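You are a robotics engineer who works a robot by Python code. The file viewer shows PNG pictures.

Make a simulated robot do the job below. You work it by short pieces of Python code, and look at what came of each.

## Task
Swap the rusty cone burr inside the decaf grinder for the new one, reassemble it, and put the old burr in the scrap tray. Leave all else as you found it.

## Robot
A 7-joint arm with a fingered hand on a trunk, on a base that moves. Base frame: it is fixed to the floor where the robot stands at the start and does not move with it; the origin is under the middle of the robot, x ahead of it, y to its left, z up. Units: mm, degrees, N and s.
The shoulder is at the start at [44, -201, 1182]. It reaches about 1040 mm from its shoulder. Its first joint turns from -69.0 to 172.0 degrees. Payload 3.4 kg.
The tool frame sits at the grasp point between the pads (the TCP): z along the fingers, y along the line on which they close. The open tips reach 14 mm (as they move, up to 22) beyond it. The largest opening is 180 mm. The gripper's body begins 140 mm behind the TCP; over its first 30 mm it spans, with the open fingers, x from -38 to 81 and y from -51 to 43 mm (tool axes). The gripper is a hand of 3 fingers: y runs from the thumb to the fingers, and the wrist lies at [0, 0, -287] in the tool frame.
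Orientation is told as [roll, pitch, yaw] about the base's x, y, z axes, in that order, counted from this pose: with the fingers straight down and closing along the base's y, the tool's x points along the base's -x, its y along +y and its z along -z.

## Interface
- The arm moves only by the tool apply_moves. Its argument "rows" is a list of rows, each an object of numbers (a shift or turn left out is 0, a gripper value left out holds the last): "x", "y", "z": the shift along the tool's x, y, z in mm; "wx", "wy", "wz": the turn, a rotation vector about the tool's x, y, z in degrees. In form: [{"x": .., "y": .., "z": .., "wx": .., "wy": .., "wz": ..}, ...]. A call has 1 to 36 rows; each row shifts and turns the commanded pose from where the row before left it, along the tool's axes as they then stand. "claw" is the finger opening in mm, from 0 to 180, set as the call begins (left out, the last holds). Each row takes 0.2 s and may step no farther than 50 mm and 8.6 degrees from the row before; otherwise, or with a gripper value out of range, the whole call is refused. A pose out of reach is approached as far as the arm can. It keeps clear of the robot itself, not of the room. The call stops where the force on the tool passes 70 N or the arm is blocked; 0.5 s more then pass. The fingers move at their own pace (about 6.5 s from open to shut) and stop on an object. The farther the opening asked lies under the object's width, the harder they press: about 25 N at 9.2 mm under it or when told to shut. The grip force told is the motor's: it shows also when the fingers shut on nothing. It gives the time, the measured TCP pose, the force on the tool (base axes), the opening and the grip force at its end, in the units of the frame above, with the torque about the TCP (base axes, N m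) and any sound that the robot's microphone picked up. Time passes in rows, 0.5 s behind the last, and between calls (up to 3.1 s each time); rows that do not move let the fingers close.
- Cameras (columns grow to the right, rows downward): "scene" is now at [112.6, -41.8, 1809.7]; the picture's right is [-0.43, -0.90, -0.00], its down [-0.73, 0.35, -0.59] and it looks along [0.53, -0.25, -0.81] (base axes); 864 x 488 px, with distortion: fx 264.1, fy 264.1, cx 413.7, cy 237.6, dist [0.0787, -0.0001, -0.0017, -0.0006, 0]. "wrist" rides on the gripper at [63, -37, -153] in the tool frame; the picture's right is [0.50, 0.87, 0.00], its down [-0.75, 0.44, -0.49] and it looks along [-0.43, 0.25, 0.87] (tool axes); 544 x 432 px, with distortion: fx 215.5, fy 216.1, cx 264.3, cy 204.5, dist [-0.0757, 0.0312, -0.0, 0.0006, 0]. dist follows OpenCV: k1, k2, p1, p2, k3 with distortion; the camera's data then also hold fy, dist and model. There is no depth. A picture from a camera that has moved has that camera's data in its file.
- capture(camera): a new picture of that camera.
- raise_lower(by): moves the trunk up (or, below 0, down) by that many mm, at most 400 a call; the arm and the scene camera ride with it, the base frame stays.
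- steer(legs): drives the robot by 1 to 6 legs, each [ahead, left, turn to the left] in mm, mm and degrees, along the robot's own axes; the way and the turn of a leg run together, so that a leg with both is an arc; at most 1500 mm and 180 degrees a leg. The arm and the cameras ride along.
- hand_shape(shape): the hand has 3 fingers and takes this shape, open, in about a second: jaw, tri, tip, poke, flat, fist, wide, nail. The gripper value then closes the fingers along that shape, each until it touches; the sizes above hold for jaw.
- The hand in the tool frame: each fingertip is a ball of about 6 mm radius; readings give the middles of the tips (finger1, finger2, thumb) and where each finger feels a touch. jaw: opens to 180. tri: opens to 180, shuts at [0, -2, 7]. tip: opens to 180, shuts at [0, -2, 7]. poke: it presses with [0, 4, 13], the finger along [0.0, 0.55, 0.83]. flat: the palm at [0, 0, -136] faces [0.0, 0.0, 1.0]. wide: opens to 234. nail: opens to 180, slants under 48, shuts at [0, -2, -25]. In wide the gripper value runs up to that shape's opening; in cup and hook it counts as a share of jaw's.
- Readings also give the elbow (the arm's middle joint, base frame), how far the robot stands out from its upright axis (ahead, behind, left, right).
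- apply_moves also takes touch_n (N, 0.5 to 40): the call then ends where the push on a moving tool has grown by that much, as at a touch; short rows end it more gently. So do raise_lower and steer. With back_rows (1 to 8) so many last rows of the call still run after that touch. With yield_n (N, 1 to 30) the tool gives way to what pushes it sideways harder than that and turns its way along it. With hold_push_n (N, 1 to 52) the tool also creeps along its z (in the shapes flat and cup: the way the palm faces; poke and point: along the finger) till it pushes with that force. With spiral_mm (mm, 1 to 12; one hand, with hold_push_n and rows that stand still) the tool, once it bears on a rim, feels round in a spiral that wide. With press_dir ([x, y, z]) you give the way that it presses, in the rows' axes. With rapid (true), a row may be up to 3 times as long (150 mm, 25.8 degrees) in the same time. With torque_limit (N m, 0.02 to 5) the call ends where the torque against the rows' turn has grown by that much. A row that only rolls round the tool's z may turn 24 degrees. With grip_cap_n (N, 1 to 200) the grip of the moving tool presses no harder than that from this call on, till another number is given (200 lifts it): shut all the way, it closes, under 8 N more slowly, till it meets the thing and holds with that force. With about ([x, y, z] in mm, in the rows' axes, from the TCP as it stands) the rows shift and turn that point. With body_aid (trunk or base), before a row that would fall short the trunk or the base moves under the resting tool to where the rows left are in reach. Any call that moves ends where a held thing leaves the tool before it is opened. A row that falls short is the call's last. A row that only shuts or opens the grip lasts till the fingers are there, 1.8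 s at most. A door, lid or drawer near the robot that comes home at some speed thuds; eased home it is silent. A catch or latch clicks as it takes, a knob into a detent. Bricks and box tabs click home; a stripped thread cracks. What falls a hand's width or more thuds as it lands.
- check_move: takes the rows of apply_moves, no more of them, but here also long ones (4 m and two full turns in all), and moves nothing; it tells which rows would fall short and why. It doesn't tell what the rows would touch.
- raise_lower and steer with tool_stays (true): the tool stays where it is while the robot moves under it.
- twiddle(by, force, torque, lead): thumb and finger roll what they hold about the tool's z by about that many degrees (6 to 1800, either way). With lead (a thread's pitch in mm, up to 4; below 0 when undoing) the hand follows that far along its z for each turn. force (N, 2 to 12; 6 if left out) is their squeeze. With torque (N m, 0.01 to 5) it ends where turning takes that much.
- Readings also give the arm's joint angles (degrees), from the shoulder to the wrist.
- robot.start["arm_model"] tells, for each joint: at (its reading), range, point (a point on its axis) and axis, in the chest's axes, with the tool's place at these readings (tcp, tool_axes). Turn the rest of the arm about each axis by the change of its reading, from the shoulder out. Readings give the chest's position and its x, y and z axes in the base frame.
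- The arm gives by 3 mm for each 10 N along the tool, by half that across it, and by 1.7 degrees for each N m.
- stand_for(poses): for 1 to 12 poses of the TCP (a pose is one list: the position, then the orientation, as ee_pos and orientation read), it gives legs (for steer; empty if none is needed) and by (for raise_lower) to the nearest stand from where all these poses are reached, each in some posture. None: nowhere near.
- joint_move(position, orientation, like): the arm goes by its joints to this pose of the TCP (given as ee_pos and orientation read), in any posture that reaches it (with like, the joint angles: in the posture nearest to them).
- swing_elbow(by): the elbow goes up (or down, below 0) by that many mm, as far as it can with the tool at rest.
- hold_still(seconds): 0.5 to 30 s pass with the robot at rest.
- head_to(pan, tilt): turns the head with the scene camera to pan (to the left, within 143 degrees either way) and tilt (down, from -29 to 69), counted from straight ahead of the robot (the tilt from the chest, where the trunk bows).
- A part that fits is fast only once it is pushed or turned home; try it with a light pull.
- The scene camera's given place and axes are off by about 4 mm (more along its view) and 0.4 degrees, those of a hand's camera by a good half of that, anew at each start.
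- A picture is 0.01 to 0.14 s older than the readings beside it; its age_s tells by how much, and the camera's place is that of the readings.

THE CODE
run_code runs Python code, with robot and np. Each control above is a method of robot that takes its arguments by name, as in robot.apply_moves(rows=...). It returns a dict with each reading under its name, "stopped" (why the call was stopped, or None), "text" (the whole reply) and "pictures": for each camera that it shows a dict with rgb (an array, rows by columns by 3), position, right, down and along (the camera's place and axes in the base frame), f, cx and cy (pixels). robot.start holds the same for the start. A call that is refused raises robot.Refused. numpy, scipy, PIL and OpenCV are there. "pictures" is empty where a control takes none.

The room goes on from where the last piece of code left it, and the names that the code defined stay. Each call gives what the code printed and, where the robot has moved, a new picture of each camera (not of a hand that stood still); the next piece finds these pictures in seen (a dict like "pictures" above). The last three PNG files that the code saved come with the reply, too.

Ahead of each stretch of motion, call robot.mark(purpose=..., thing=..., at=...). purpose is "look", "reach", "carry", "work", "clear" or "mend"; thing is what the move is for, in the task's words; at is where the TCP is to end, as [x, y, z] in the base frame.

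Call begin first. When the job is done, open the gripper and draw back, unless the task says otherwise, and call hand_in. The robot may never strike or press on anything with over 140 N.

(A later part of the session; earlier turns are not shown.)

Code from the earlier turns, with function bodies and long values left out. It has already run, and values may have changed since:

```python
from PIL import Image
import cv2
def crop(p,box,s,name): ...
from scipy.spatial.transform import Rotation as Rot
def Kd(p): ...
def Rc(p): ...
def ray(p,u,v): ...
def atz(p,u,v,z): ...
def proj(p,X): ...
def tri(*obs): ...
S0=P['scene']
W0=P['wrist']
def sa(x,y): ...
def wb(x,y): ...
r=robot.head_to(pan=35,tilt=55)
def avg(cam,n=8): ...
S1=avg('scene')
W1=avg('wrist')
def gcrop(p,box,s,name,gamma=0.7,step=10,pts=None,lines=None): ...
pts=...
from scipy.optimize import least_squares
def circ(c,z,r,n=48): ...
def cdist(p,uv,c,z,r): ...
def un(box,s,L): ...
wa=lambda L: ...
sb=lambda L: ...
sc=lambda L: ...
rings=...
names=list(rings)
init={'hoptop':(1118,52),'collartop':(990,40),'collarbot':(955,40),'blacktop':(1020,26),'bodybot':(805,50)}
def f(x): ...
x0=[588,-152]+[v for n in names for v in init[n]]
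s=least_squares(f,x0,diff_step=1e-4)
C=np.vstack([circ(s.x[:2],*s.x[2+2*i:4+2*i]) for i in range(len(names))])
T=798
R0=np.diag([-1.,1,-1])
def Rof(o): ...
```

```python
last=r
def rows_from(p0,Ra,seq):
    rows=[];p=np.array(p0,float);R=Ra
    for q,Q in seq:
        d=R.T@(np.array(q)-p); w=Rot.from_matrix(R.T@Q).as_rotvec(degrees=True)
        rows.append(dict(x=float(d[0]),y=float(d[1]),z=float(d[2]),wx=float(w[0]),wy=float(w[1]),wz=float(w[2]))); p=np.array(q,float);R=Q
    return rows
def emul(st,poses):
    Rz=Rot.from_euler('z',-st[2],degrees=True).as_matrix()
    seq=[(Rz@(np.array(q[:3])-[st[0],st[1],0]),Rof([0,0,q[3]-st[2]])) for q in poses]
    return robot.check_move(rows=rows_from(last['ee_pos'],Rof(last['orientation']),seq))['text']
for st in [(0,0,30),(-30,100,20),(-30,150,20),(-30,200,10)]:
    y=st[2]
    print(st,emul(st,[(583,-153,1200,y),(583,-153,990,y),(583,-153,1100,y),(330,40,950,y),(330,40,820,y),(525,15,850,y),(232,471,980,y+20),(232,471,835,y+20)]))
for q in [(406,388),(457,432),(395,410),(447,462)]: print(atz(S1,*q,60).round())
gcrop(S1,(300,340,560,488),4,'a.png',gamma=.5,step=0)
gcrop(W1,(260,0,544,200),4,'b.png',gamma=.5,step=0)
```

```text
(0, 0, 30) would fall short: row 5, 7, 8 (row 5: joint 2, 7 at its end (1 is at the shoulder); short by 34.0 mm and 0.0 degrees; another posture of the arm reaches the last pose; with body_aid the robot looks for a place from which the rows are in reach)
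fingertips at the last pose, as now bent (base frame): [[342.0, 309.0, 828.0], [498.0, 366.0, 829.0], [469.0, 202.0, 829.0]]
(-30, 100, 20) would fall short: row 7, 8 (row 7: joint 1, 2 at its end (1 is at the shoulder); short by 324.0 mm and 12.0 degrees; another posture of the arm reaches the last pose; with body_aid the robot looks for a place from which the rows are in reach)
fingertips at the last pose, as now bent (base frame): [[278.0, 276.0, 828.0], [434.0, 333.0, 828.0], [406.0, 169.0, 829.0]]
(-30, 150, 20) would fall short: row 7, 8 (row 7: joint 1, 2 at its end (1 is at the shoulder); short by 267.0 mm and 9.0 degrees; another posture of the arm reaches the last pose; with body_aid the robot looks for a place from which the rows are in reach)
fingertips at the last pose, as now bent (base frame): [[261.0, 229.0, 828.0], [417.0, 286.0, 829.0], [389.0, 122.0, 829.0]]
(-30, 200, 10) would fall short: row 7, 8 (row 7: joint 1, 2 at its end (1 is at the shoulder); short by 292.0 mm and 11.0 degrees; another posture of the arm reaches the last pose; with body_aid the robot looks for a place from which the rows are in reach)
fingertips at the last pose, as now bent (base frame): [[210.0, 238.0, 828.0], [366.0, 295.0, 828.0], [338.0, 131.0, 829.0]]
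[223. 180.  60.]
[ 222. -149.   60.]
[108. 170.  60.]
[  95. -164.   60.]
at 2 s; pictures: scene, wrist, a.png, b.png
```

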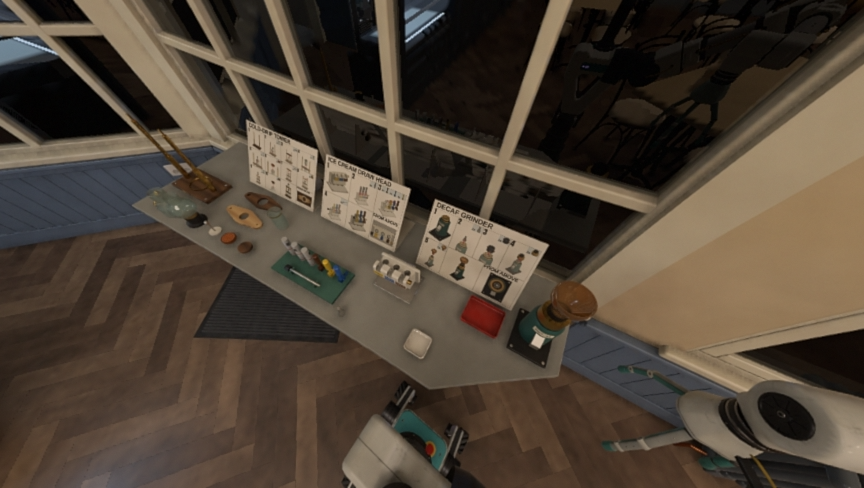

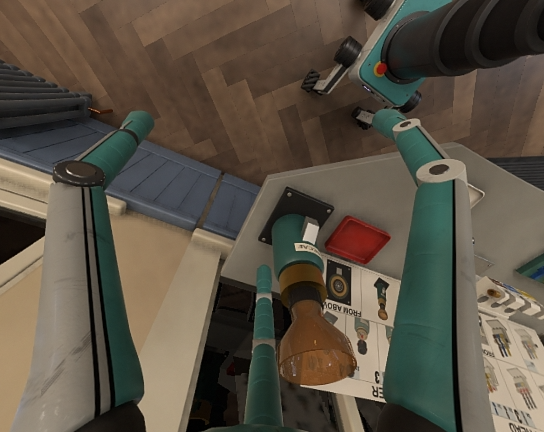

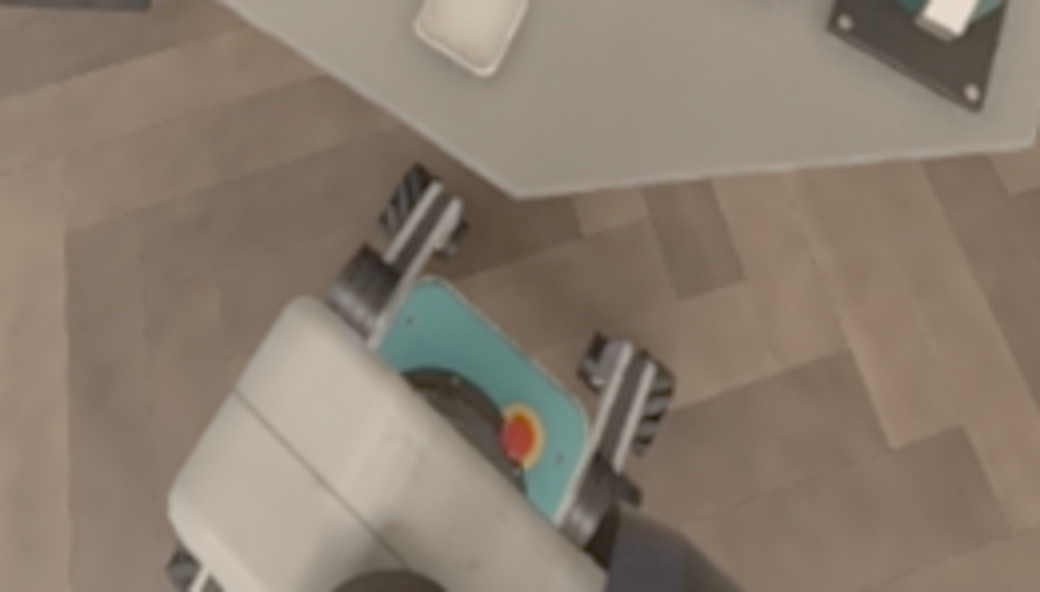

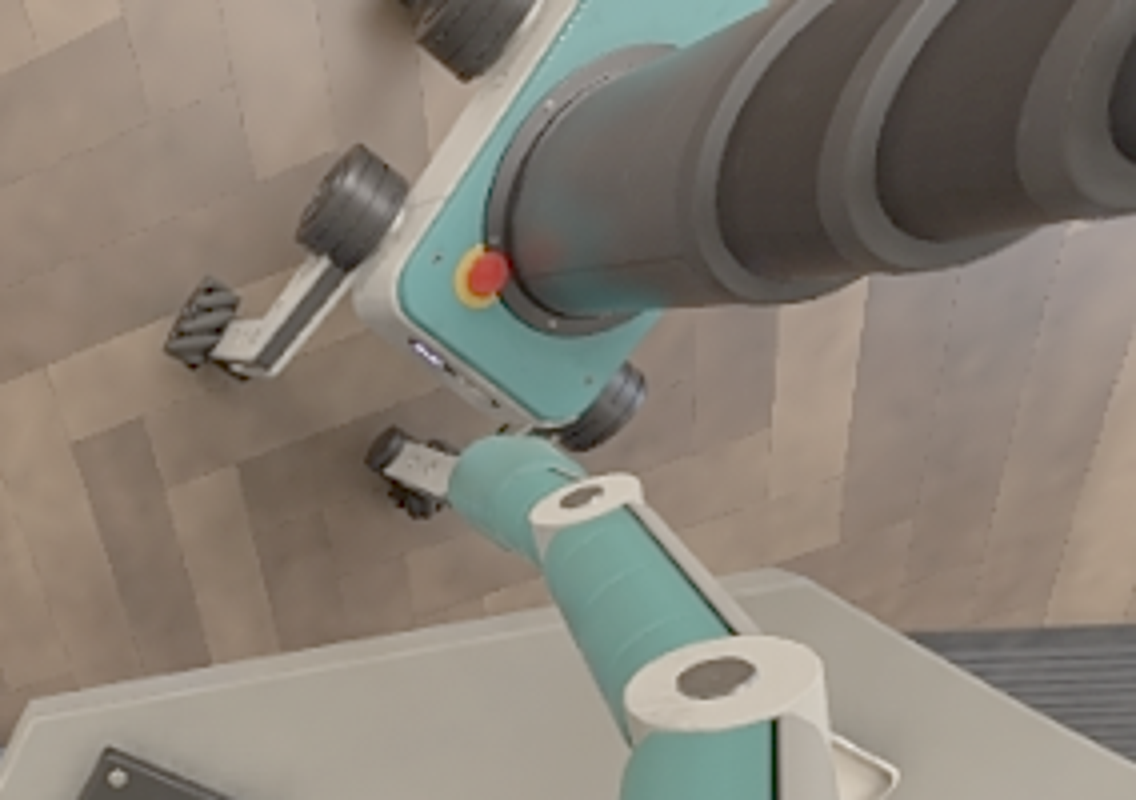

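```python
AM=robot.start['arm_model']; RNG=np.array(AM['range'])
def fk(q,allp=False):
    R=np.eye(3);t=np.zeros(3);ps=[]
    for i in range(7):
        a=np.array(AM['axis'][i]);p=np.array(AM['point'][i]); ps.append(R@p+t)
        Ri=Rot.from_rotvec(a/np.linalg.norm(a)*np.radians(q[i]-AM['at'][i])).as_matrix()
        t=t+R@(p-Ri@p);R=R@Ri
    out=(R@np.array(AM['tcp'])+t,R@np.array(AM['tool_axes']).T)
    return out+(ps,) if allp else out
CH=np.array(robot.start['chest position']);CA=np.array(robot.start['chest axes']).T
def ik(pose,st,q0,w=0.3):
    Rz=Rot.from_euler('z',st[2],degrees=True).as_matrix(); c=Rz@CH+[st[0],st[1],st[3]];A=Rz@CA
    pt=A.T@(np.array(pose[:3])-c);Rt=A.T@Rof([0,0,pose[3]])
    mid=RNG.mean(1);h=(RNG[:,1]-RNG[:,0])/2
    def f(q):
        p,R=fk(q); return np.r_[p-pt,300*Rot.from_matrix(Rt.T@R).as_rotvec(),w*((q-mid)/h)**3*3]
    s=least_squares(f,np.clip(q0,RNG[:,0]+1,RNG[:,1]-1),bounds=(RNG[:,0],RNG[:,1]),max_nfev=80)
    return s.x,np.linalg.norm(s.fun[:6]),A@fk(s.x,True)[2][3]+c
np.set_printoptions(suppress=True,precision=1,linewidth=160)
for st in [(0,130,20,0),(0,130,20,150),(0,130,20,240),(-20,200,10,150)]:
    print(st); q=[100,50,-80,70,0,80,60]; y=0
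    for pose in [(583,-153,1180,y),(583,-153,1107,y),(583,-153,990,y),(330,40,900,y),(420,-60,820,y),(525,15,850,y),(232,471,980,y+50),(232,471,835,y+50)]:
        q,e,el=ik(pose,st,q); print('  ',pose,q.round(),round(e,1),el.round())
```

```text
(0, 130, 20, 0)
   (583, -153, 1180, 0) [ 153.   69. -123.   81.  -75.  115.  119.] 0.0 [ 323. -340. 1309.]
   (583, -153, 1107, 0) [129.  77. -99.  88. -83. 114. 123.] 0.0 [ 331. -355. 1243.]
   (583, -153, 990, 0) [105.  83. -87.  96. -87. 103. 123.] 0.0 [ 313. -372. 1197.]
   (330, 40, 900, 0) [ 146.   62. -147.  140.  -80.   67.  172.] 22.0 [ 357. -308. 1316.]
   (420, -60, 820, 0) [ 54.  87. -61. 129. -99.  82. 152.] 0.0 [ 287. -387. 1160.]
   (525, 15, 850, 0) [ 90.  69. -91. 110. -93.  86. 152.] 0.0 [ 387. -313. 1167.]
   (232, 471, 980, 50) [ 123.  -10. -104.   88.  -60.   74.  151.] 0.0 [ 390.  161. 1351.]
   (232, 471, 835, 50) [  96.  -10. -100.   88.  -88.   80.  158.] 0.0 [ 426.  178. 1185.]
(0, 130, 20, 150)
   (583, -153, 1180, 0) [114.  81. -91.  94. -86. 107. 123.] 0.0 [ 319. -368. 1360.]
   (583, -153, 1107, 0) [ 97.  84. -84.  97. -89.  99. 123.] 0.0 [ 309. -375. 1338.]
   (583, -153, 990, 0) [ 73.  84. -75.  97. -93.  85. 123.] 0.0 [ 307. -376. 1313.]
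   (330, 40, 900, 0) [  28.   61.  -44.  138. -120.   98.  172.] 0.0 [ 319. -316. 1153.]
   (420, -60, 820, 0) [  13.   74.  -36.  119. -118.   76.  149.] 0.0 [ 277. -371. 1210.]
   (525, 15, 850, 0) [  46.   62.  -57.  104. -113.   84.  147.] 0.0 [ 362. -299. 1187.]
   (232, 471, 980, 50) [  95.  -10. -100.   88.  -89.   80.  158.] 0.0 [ 426.  178. 1329.]
   (232, 471, 835, 50) [  69.   -9.  -96.   80. -114.   85.  152.] 0.0 [ 397.  157. 1168.]
(0, 130, 20, 240)
   (583, -153, 1180, 0) [ 94.  84. -82.  97. -89.  97. 123.] 0.0 [ 308. -376. 1424.]
   (583, -153, 1107, 0) [ 78.  84. -76.  98. -92.  88. 123.] 0.0 [ 306. -377. 1409.]
   (583, -153, 990, 0) [ 60.  81. -72.  94. -97.  74. 123.] 0.0 [ 316. -368. 1377.]
   (330, 40, 900, 0) [  12.   56.  -39.  130. -134.   93.  163.] 0.0 [ 268. -313. 1193.]
   (420, -60, 820, 0) [   5.   63.  -33.  109. -127.   72.  143.] 0.0 [ 252. -350. 1233.]
   (525, 15, 850, 0) [  35.   55.  -52.   95. -121.   78.  142.] 0.0 [ 344. -281. 1225.]
   (232, 471, 980, 50) [  78.   -9.  -97.   84. -106.   85.  155.] 0.0 [ 414.  167. 1310.]
   (232, 471, 835, 50) [  58.   -9.  -95.   72. -125.   81.  145.] 0.0 [ 361.  146. 1197.]
(-20, 200, 10, 150)
   (583, -153, 1180, 0) [ 118.   69. -101.   80.  -84.  102.  111.] 0.0 [ 271. -308. 1391.]
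   (583, -153, 1107, 0) [107.  72. -96.  83. -87.  95. 112.] 0.0 [ 267. -315. 1359.]
   (583, -153, 990, 0) [ 87.  72. -88.  83. -92.  84. 112.] 0.0 [ 267. -315. 1313.]
   (330, 40, 900, 0) [  52.   68.  -69.  131. -113.   86.  161.] 0.0 [ 252. -307. 1223.]
   (420, -60, 820, 0) [  44.   73.  -66.  109. -112.   71.  137.] 0.0 [ 219. -328. 1231.]
   (525, 15, 850, 0) [  69.   58.  -84.   94. -105.   75.  137.] 0.0 [ 319. -259. 1236.]
   (232, 471, 980, 50) [  95.  -10. -100.   95.  -90.   80.  155.] 0.0 [ 410.  168. 1331.]
   (232, 471, 835, 50) [  69.   -7.  -97.   88. -116.   86.  148.] 0.0 [ 377.  147. 1163.]
at 2 s; pictures: none, as the robot has not moved
```

```python
def show(r,extra=False):
    global last; last=r
    for k in ['stopped','time_s','ee_pos','orientation','wrist_force','moment','gripper_width','gripper_force','fingertips','joint angles']: print(k,r.get(k),end='; ')
    known=set(robot.start)
    print({k:v for k,v in r.items() if k not in known})
    if extra: print(r['text'])
robot.mark(purpose='reach',thing='decaf grinder hopper',at=[442,-68,1222])
r=robot.raise_lower(by=120);show(r)
r=robot.steer(legs=[[0,185,12]]);show(r,True)
r=robot.head_to(pan=-25,tilt=62);show(r)
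```

```text
stopped None; time_s 3.9; ee_pos [397.1, -342.8, 1221.9]; orientation [0.1, 0.2, -0.2]; wrist_force [0.1, -0.5, 0.4]; moment [0.03, -0.03, 0.0]; gripper_width 179.8; gripper_force 0.0; fingertips [[83.1, 48.0, 6.8], [-82.7, 48.0, 6.7], [0.1, -95.9, 7.3]]; joint angles [-1.8, 137.3, 0.9, 108.9, -44.9, 74.5, 103.9]; {}
stopped None; time_s 6.1; ee_pos [440.2, -68.6, 1222.3]; orientation [-0.1, 0.1, 11.9]; wrist_force [0.2, -0.3, -0.7]; moment [-0.03, 0.01, 0.02]; gripper_width 179.8; gripper_force 0.1; fingertips [[83.1, 48.0, 6.8], [-82.7, 48.0, 6.7], [0.1, -95.9, 7.3]]; joint angles [-1.9, 137.4, 1.0, 109.0, -44.9, 74.4, 104.1]; {}
time_s: 6.1
ee_pos: [440.2, -68.6, 1222.3]
orientation: [-0.1, 0.1, 11.9]
wrist_force: [0.2, -0.3, -0.7]
moment: [-0.03, 0.01, 0.02]
gripper_width: 179.8
gripper_force: 0.1
shape: jaw
fingertips: [[83.1, 48.0, 6.8], [-82.7, 48.0, 6.7], [0.1, -95.9, 7.3]]
joint angles: [-1.9, 137.4, 1.0, 109.0, -44.9, 74.4, 104.1]
elbow: [143.4, -256.9, 1584.0]
trunk travel left (down, up): [-410.0, 133.0]
robot x, y, heading: [-18.9, 183.2, 12.1]
stands out: [490.0, 281.0, 264.0, 548.0]
chest position: [-13.3, 178.0, 1304.2]
chest axes: [[0.9779, 0.2084, -0.0138], [-0.2084, 0.978, 0.0043], [0.0144, -0.0014, 0.9999]]
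head pan, tilt: [35.1, 55.0]
stopped None; time_s 7.8; ee_pos [440.0, -69.6, 1220.7]; orientation [0.0, 0.1, 11.9]; wrist_force [0.3, -0.4, 0.0]; moment [0.02, 0.01, 0.02]; gripper_width 179.8; gripper_force 0.0; fingertips [[83.1, 48.0, 6.8], [-82.7, 48.0, 6.7], [0.1, -95.9, 7.3]]; joint angles [-1.8, 137.3, 0.9, 109.0, -44.9, 74.4, 104.1]; {}
at 8 s; pictures: scene, wrist
```

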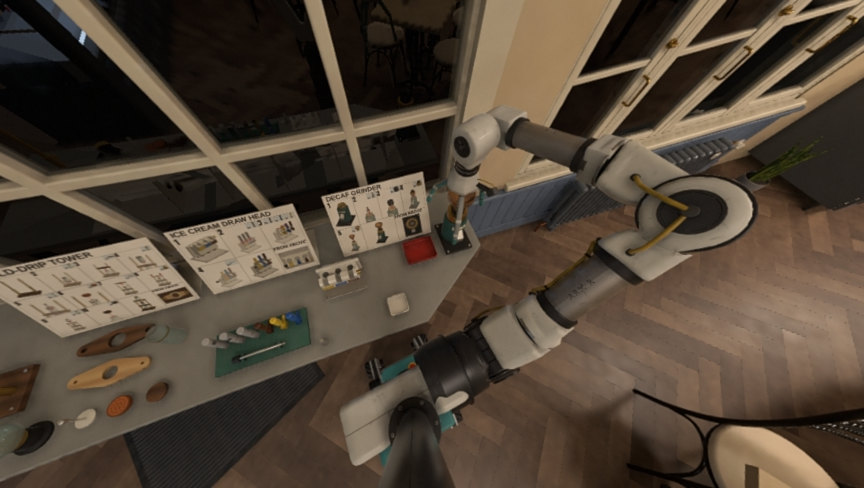

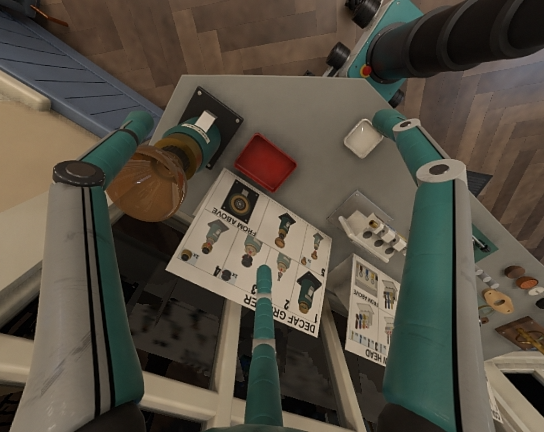

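```python
W2=avg('wrist');S2=avg('scene',4)
print({a:b for a,b in W2.items() if a!='rgb'})
gcrop(W2,(100,75,310,230),6,'a.png')
def rectify(p,quad,size,name):
    K,d=Kd(p); q=cv2.undistortPoints(np.array(quad,float)[:,None],K,d)[:,0]
    w,h=size; H=cv2.getPerspectiveTransform(np.float32([[0,0],[w,0],[w,h],[0,h]]),np.float32(q))
    g=np.mgrid[0:h,0:w][::-1].reshape(2,-1).T.astype(np.float32)
    n=cv2.perspectiveTransform(g[:,None],H)[:,0]
    uv=cv2.projectPoints(np.c_[n,np.ones(len(n))].astype(float),np.zeros(3),np.zeros(3),K,d)[0].reshape(h,w,2).astype(np.float32)
    im=cv2.remap(p['rgb'],uv[...,0],uv[...,1],cv2.INTER_CUBIC); Image.fromarray((255*(im/255.)**.75).astype(np.uint8)).save(name)
rectify(W2,[(318,339),(165,269),(224,168),(333,238)],(1260,930),'b.png')
gcrop(W2,(330,105,400,170),12,'c.png')
```

```text
{'position': array([ 386.7, -118.7, 1373.3]), 'right': array([-0.7,  0.7,  0. ]), 'down': array([0.6, 0.6, 0.5]), 'along': array([ 0.4,  0.3, -0.9]), 'f': 215.5, 'cx': 264.3, 'cy': 204.5, 'fy': 216.1, 'dist': array([-0.1,  0. , -0. ,  0. ,  0. ]), 'model': 'radial', 'age_s': 0.101}
at 8 s; pictures: a.png, b.png, c.png
```

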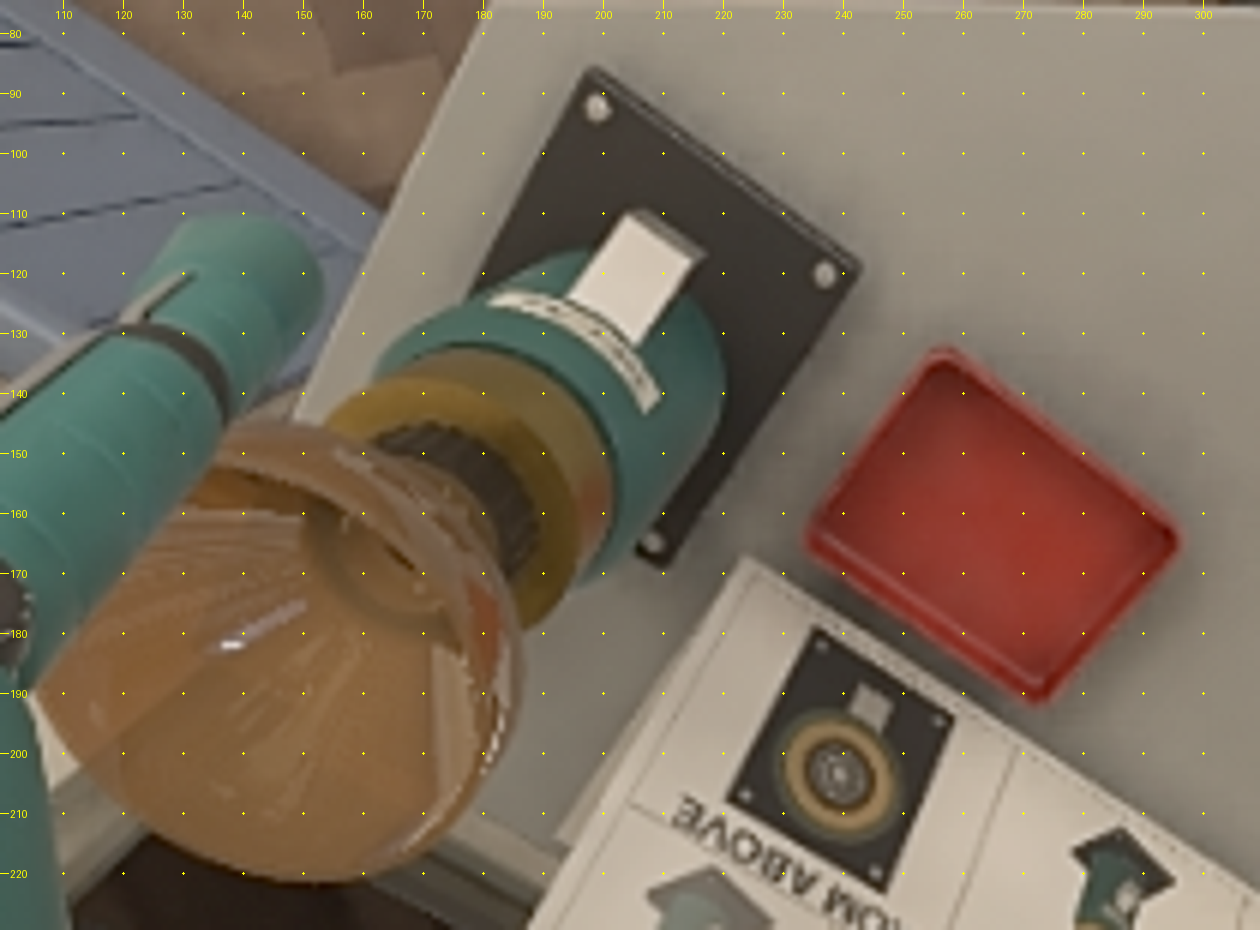

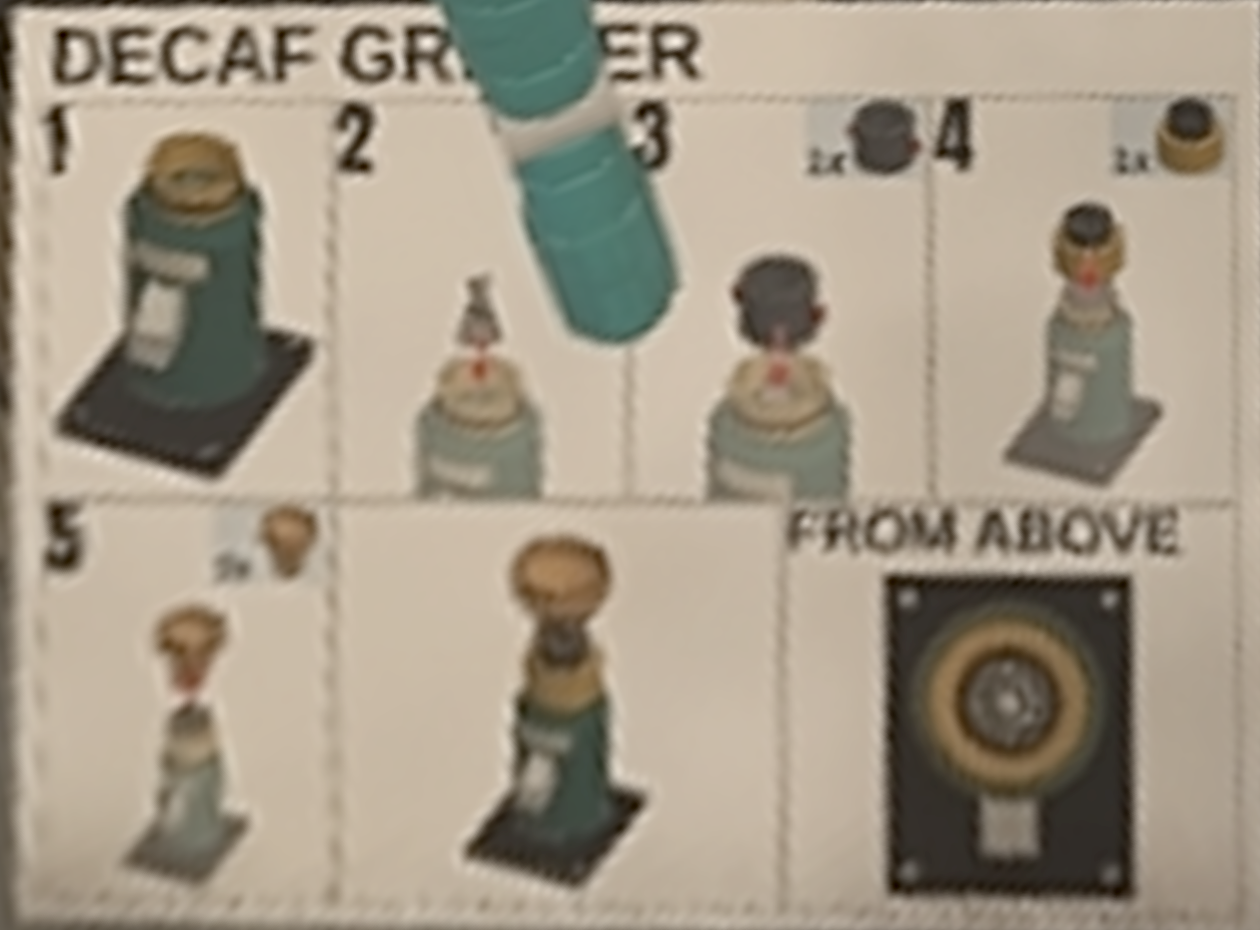

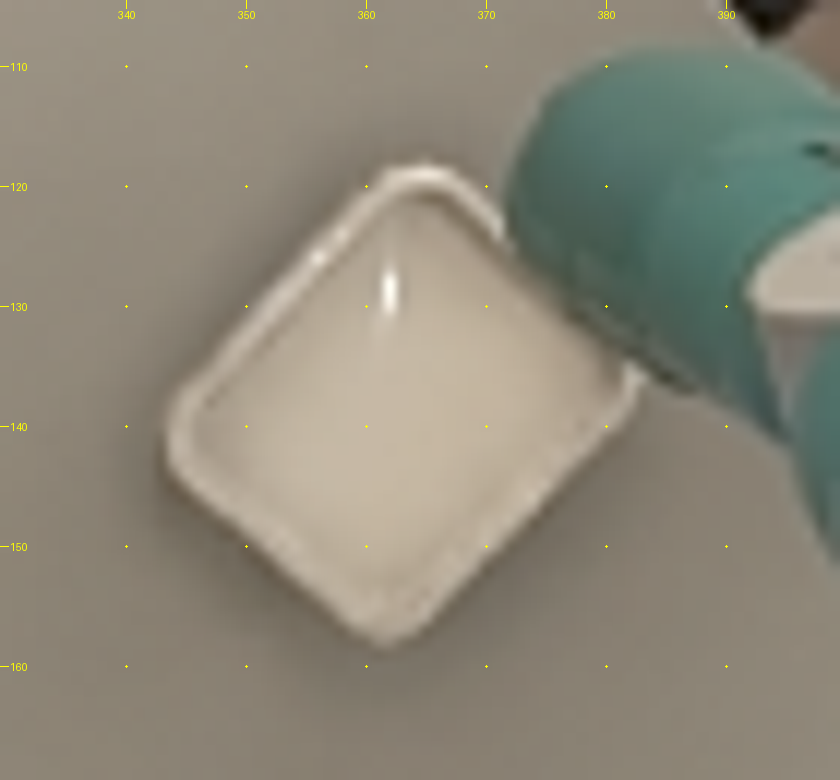

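```python
w2=lambda L:un((100,75),6,L)
for n,a,b in [('NR',(288.8,193.8),(597,107)),('NL',(328.1,210.4),(825,274)),('chR',(307.5,222.0),(626,213)),('chL',(318.7,225.8),(692,263)),('trayNR',wa([(617,247)])[0],(945,347)),('trayFL',wa([(727,533)])[0],(1040,707)),('tabcorner',wa([(137,38)])[0],(490,8))]:
    print(n,tri((W1,*a),(W2,*w2([b])[0])))
rings2={k:[o for o in v if o[0] is W1] for k,v in rings.items()}
rings2['hoptop'].append((W2,w2([(80,772),(160,840),(300,882),(400,865),(470,808)])))
rings2['collartop'].append((W2,w2([(330,415),(380,382),(440,375),(520,410),(572,480),(578,560),(540,620)])))
rings2['collarbot'].append((W2,w2([(410,360),(470,350),(540,377),(598,440),(612,510)])))
rings2['bodybot'].append((W2,w2([(585,250),(690,295),(722,360),(718,415)])))
def fitrings(rg,init,c0,fixed={}):
    names=list(rg)
    def f(x):
        o=[]
        for i,n in enumerate(names):
            for p,uv in rg[n]: o+=list(cdist(p,uv,x[:2],x[2+2*i],x[3+2*i]))
            for j in (0,1):
                if n in fixed and fixed[n][j] is not None: o.append(10*(x[2+2*i+j]-fixed[n][j]))
        return o
    s=least_squares(f,list(c0)+[v for n in names for v in init[n]],diff_step=1e-4)
    print(s.x[:2],dict(zip(names,s.x[2:].reshape(-1,2).round(1).tolist())),round(np.std(s.fun),2)); return s.x
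x=fitrings(rings2,init,(583,-153))
G=x[:2]
C=np.vstack([circ(G,*x[2+2*i:4+2*i]) for i in range(5)]+[circ(G,1098,52),circ(G,1048,24)])
gcrop(W1,(245,175,400,395),6,'a.png',pts=C,step=0)
gcrop(W2,(100,75,310,230),6,'b.png',pts=C,step=0)
CH=np.array(last['chest position']);CA=np.array(last['chest axes']).T
q=[100,50,-80,70,0,80,60]
for pose in [(583,-153,1180,20),(583,-153,1107,20),(583,-153,990,20),(330,40,900,50),(420,-60,820,50),(525,15,850,20),(232,471,980,90),(232,471,835,90)]:
    q,e,el=ik(pose,(0,0,0,0),q); print('  ',pose,q.round(),round(e,1),el.round())
```

```text
NR (array([ 496.1, -221. ,  816.1]), [2.2, 2.2])
NL (array([ 486.1, -115.1,  815.7]), [2.0, 2.0])
chR (array([ 502.5, -180.3,  891.5]), [1.9, 1.9])
chL (array([ 500.6, -153.1,  888.8]), [2.6, 2.6])
trayNR (array([477. , -58.2, 807. ]), [1.9, 1.9])
trayFL (array([569.1,  83.6, 820.2]), [3.2, 3.2])
tabcorner (array([ 498.1, -275.6,  800.7]), [1.7, 1.7])
[ 578.6 -158.2] {'hoptop': [1121.2, 52.1], 'collartop': [1008.4, 40.4], 'collarbot': [968.8, 40.1], 'blacktop': [1033.8, 26.6], 'bodybot': [807.9, 47.3]} 0.93
   (583, -153, 1180, 20) [ 119.   67. -105.   77.  -82.  103.   91.] 0.0 [ 275. -310. 1381.]
   (583, -153, 1107, 20) [107.  70. -99.  81. -85.  97.  93.] 0.0 [ 271. -320. 1346.]
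   (583, -153, 990, 20) [ 88.  71. -91.  82. -90.  87.  93.] 0.0 [ 270. -323. 1298.]
   (330, 40, 900, 50) [  72.   67.  -90.  130. -107.   82.  116.] 0.0 [ 282. -309. 1247.]
   (420, -60, 820, 50) [  54.   74.  -78.  110. -108.   72.   90.] 0.0 [ 232. -339. 1228.]
   (525, 15, 850, 20) [  72.   58.  -89.   93. -101.   76.  119.] 0.0 [ 325. -265. 1230.]
   (232, 471, 980, 90) [  96.   -9. -100.   91.  -85.   79.  111.] 0.0 [ 392.  159. 1332.]
   (232, 471, 835, 90) [  73.   -8. -101.   85. -107.   81.  108.] 0.0 [ 376.  151. 1187.]
at 8 s; pictures: a.png, b.png
```

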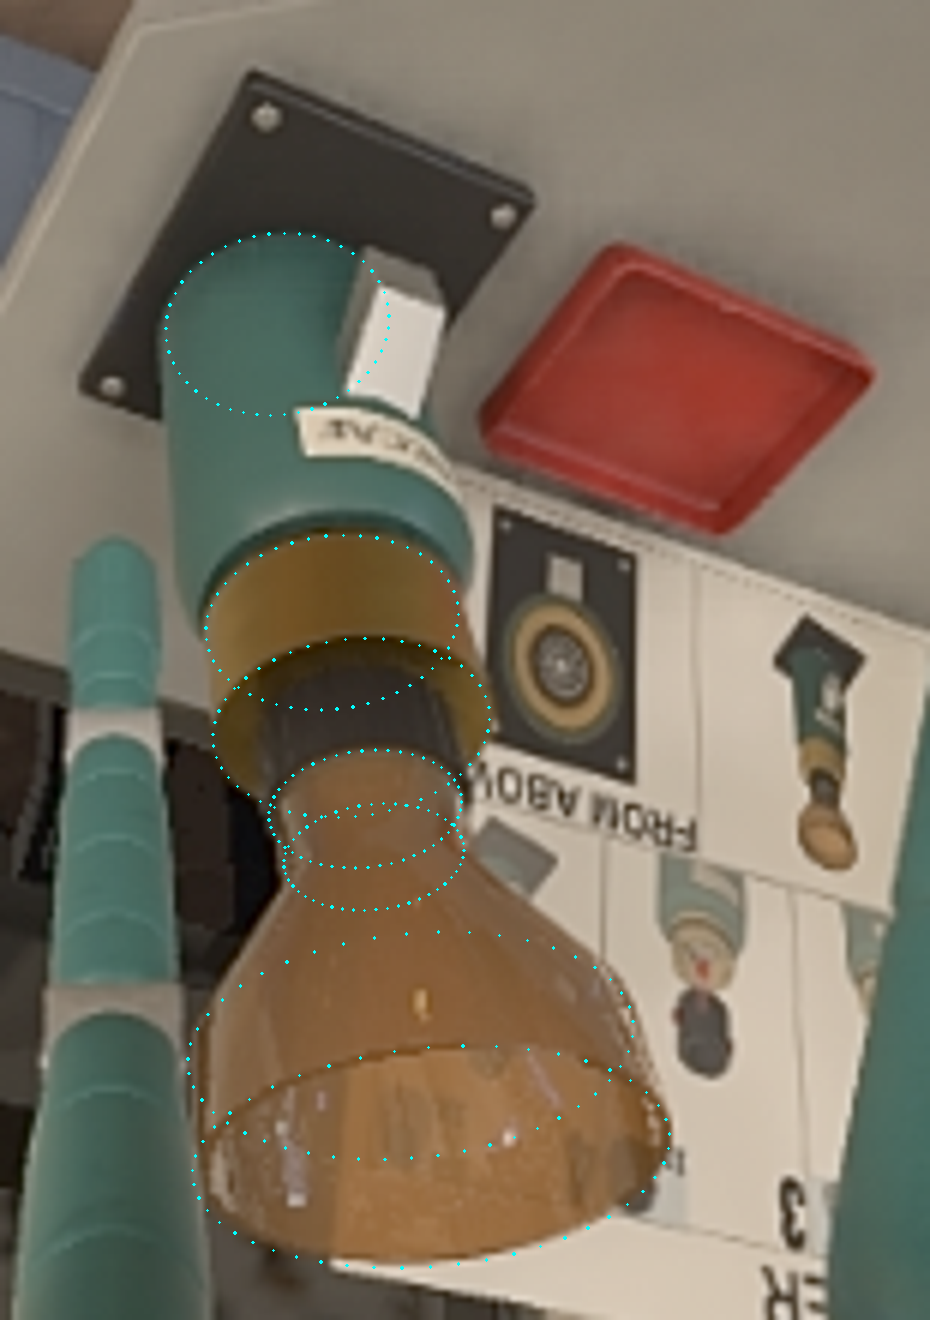

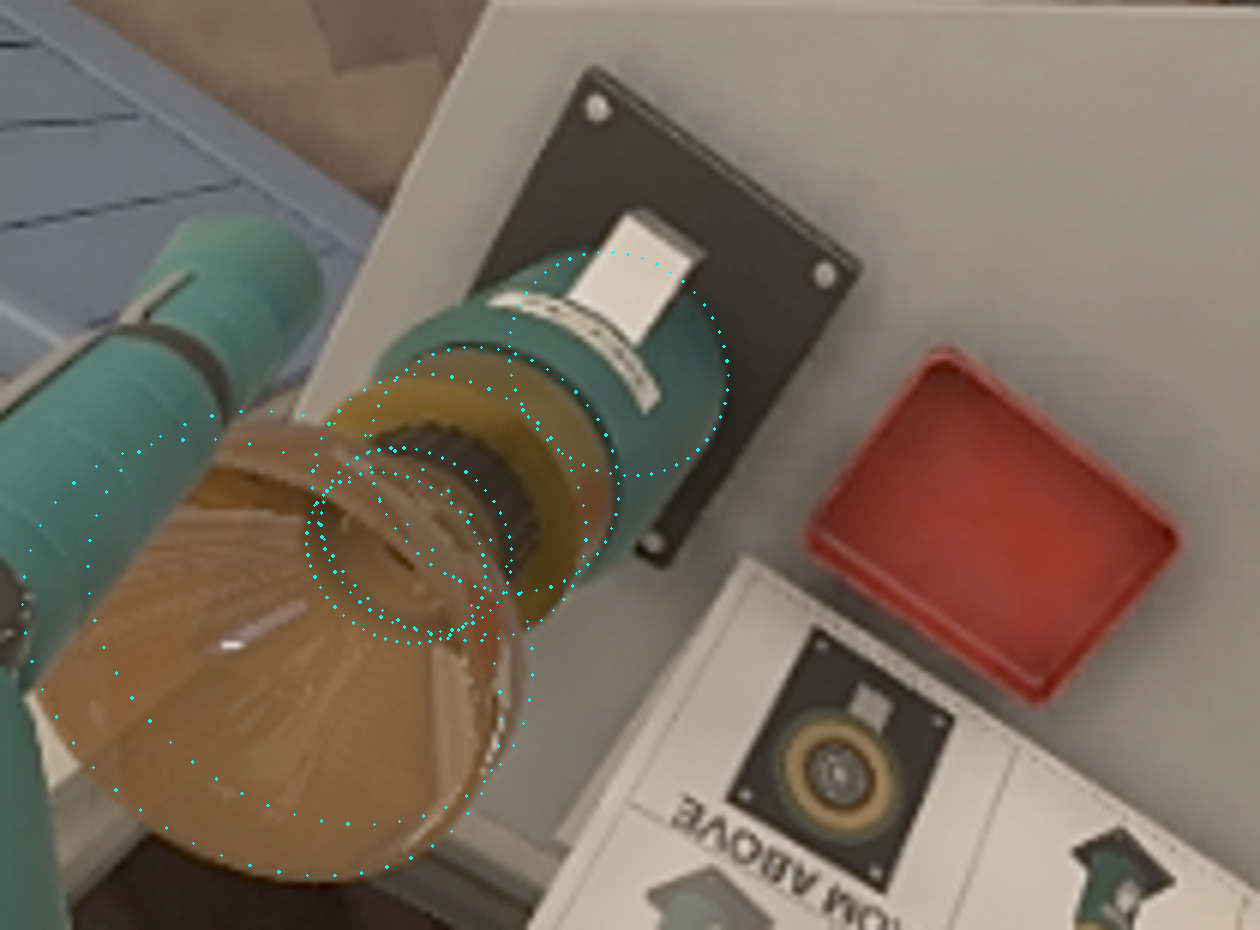

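```python
q0=np.array(last['joint angles'])
def ik2(pose,ql,w=0.05):
    pt=CA.T@(np.array(pose[:3])-CH);Rt=CA.T@Rof([0,0,pose[3]])
    def f(q):
        p,R=fk(q); return np.r_[p-pt,300*Rot.from_matrix(Rt.T@R).as_rotvec(),w*(q-ql)]
    return least_squares(f,ql,bounds=(RNG[:,0],RNG[:,1])).x
for like in ([119,67,-105,77,-82,103,91],[100,70,-85,77,-90,108,91]):
    q1=ik2((580,-156,1195,20),np.array(like,float));print(q1)
    for s in np.linspace(0,1,9):
        p,R,ps=fk(q0+s*(q1-q0),True); print((CA@p+CH).round(),((CA@R)[:,2]*100).round(),(CA@ps[3]+CH).round(),(CA@ps[5]+CH).round())
```

```text
[ 120.3   66.9 -104.7   76.2  -81.9  105.    90.9]
[ 437.  -64. 1224.] [   0.   -0. -100.] [ 143. -255. 1586.] [ 437.  -63. 1512.]
[ 441. -150. 1240.] [  8.   8. -99.] [  88. -312. 1540.] [ 418. -174. 1526.]
[ 438. -209. 1224.] [ 12.  18. -98.] [  59. -355. 1476.] [ 403. -261. 1504.]
[ 442. -234. 1189.] [ 12.  28. -95.] [  60. -381. 1408.] [ 407. -314. 1462.]
[ 459. -229. 1151.] [  9.  35. -93.] [  88. -390. 1350.] [ 433. -329. 1419.]
[ 486. -204. 1127.] [  3.  37. -93.] [ 136. -385. 1315.] [ 476. -310. 1394.]
[ 518. -175. 1124.] [ -2.  32. -95.] [ 191. -367. 1310.] [ 523. -266. 1396.]
[ 551. -156. 1145.] [ -3.  19. -98.] [ 241. -341. 1335.] [ 560. -210. 1427.]
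[ 580. -156. 1195.] [  -0.    0. -100.] [ 273. -310. 1386.] [ 580. -156. 1482.]
[105.   67.2 -82.5  76.1 -89.5 111.4  91.4]
[ 437.  -64. 1224.] [   0.   -0. -100.] [ 143. -255. 1586.] [ 437.  -63. 1512.]
[ 443. -145. 1242.] [   8.    6. -100.] [  95. -310. 1542.] [ 421. -162. 1528.]
[ 442. -204. 1232.] [ 11.  13. -98.] [  70. -351. 1482.] [ 409. -242. 1515.]
[ 446. -236. 1203.] [ 12.  21. -97.] [  69. -377. 1419.] [ 411. -295. 1482.]
[ 460. -242. 1170.] [  9.  26. -96.] [  93. -388. 1362.] [ 433. -317. 1446.]
[ 485. -226. 1146.] [  5.  28. -96.] [ 135. -384. 1322.] [ 470. -308. 1421.]
[ 516. -200. 1139.] [  1.  25. -97.] [ 188. -368. 1306.] [ 514. -272. 1417.]
[ 549. -174. 1154.] [ -1.  15. -99.] [ 242. -342. 1316.] [ 554. -219. 1438.]
[ 580. -156. 1195.] [  -0.    0. -100.] [ 285. -308. 1352.] [ 580. -156. 1482.]
at 8 s; pictures: none, as the robot has not moved
```

```python
tgt=(572,-151,1228,20)
q1=ik2(tgt,np.array([115,68,-90,75,-86,108,91],float));print(q1)
tips=np.array(last['fingertips']);mn=1e9
for s in np.linspace(0,1,41):
    p,R=fk(q0+s*(q1-q0)); Tp=(CA@(p[:,None]+R@tips.T)).T+CH
    for t in Tp: mn=min(mn,np.hypot(max(0,np.linalg.norm(t[:2]-G)-53),max(0,t[2]-1121)))
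print('clear',mn)
if mn>35:
    robot.mark(purpose='reach',thing='decaf grinder hopper',at=[580,-156,1114])
    r=robot.joint_move(position=list(tgt[:3]),orientation=[0,0,20],like=q1.tolist());show(r,True)
```

```text
[114.6  66.2 -91.4  75.5 -85.6 112.3  92.1]
clear 41.55553639291179
stopped None; time_s 13.3; ee_pos [572.1, -149.6, 1228.6]; orientation [0.4, 0.0, 20.0]; wrist_force [-0.1, -0.7, 0.8]; moment [-0.01, 0.01, -0.02]; gripper_width 179.8; gripper_force 0.1; fingertips [[83.1, 48.0, 6.8], [-82.7, 48.0, 6.7], [0.1, -95.9, 7.3]]; joint angles [112.4, 66.1, -87.5, 76.7, -86.3, 113.7, 93.5]; {}
time_s: 13.3
ee_pos: [572.1, -149.6, 1228.6]
orientation: [0.4, 0.0, 20.0]
wrist_force: [-0.1, -0.7, 0.8]
moment: [-0.01, 0.01, -0.02]
gripper_width: 179.8
gripper_force: 0.1
shape: jaw
fingertips: [[83.1, 48.0, 6.8], [-82.7, 48.0, 6.7], [0.1, -95.9, 7.3]]
joint angles: [112.4, 66.1, -87.5, 76.7, -86.3, 113.7, 93.5]
elbow: [279.2, -306.4, 1374.1]
trunk travel left (down, up): [-410.0, 133.0]
robot x, y, heading: [-18.9, 183.2, 12.1]
stands out: [595.0, 281.0, 265.0, 615.0]
chest position: [-10.8, 176.9, 1303.8]
chest axes: [[0.9779, 0.2084, -0.0145], [-0.2084, 0.978, 0.0058], [0.0154, -0.0026, 0.9999]]
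head pan, tilt: [-24.9, 62.1]
at 13 s; pictures: scene, wrist
```

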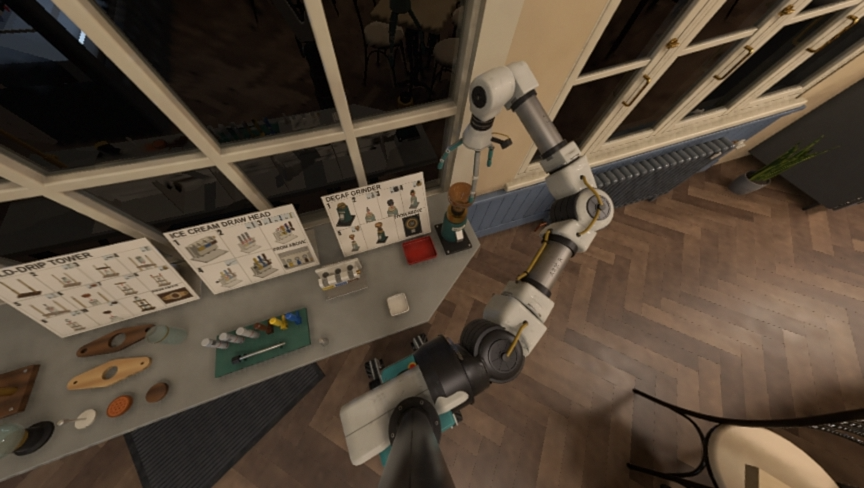

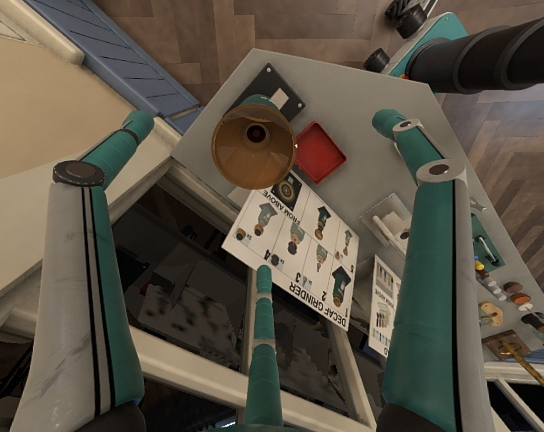

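```python
W3=avg('wrist')
gcrop(W3,(200,45,355,200),7,'a.png',pts=circ(G,1121,52))
rectify(W3,[(348,331),(221,246),(288,168),(360,224)],(1260,930),'b.png')
def chk(poses):
    return robot.check_move(rows=rows_from(last['ee_pos'],Rof(last['orientation']),[(q[:3],Rof([0,0,q[3]])) for q in poses]))['text']
print(chk([(580,-156,1110,20),(580,-156,1170,20),(340,40,1100,40),(340,40,890,40),(580,-156,1100,20),(580,-156,990,20),(420,-60,820,40),(525,15,850,20),(400,200,1000,50),(232,471,980,90),(232,471,835,90),(232,471,980,90),(580,-156,1100,20)]))
def tcp_of(p):
    # tool pose from the camera's place
    Rct=np.array([[.5,.866,0],[-.7537,.4352,-.4925],[-.4265,.2462,.8703]]).T
    R=Rc(p)@Rct.T
    return np.array(p['position'])-R@np.array([63.3,-36.6,-153]),Rot.from_matrix(R@R0).as_euler('xyz',degrees=True)
for p in (W0,W1,W2,W3): print(tcp_of(p))
```

```text
every row is in reach
fingertips at the last pose, as now bent (base frame): [[486.0, -142.0, 1092.0], [642.0, -85.0, 1092.0], [613.0, -248.0, 1093.0]]
(array([ 396. , -342.9, 1100.3]), array([ 0.1,  0.1, -0. ]))
(array([ 395.7, -342.3, 1100. ]), array([ 0.1,  0.2, -0. ]))
(array([ 440.7,  -69.5, 1220.3]), array([ 0.1,  0.1, 11.9]))
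(array([ 572.3, -149.9, 1226.5]), array([ 0.3, -0.1, 20. ]))
at 13 s; pictures: scene, wrist, a.png, b.png
```

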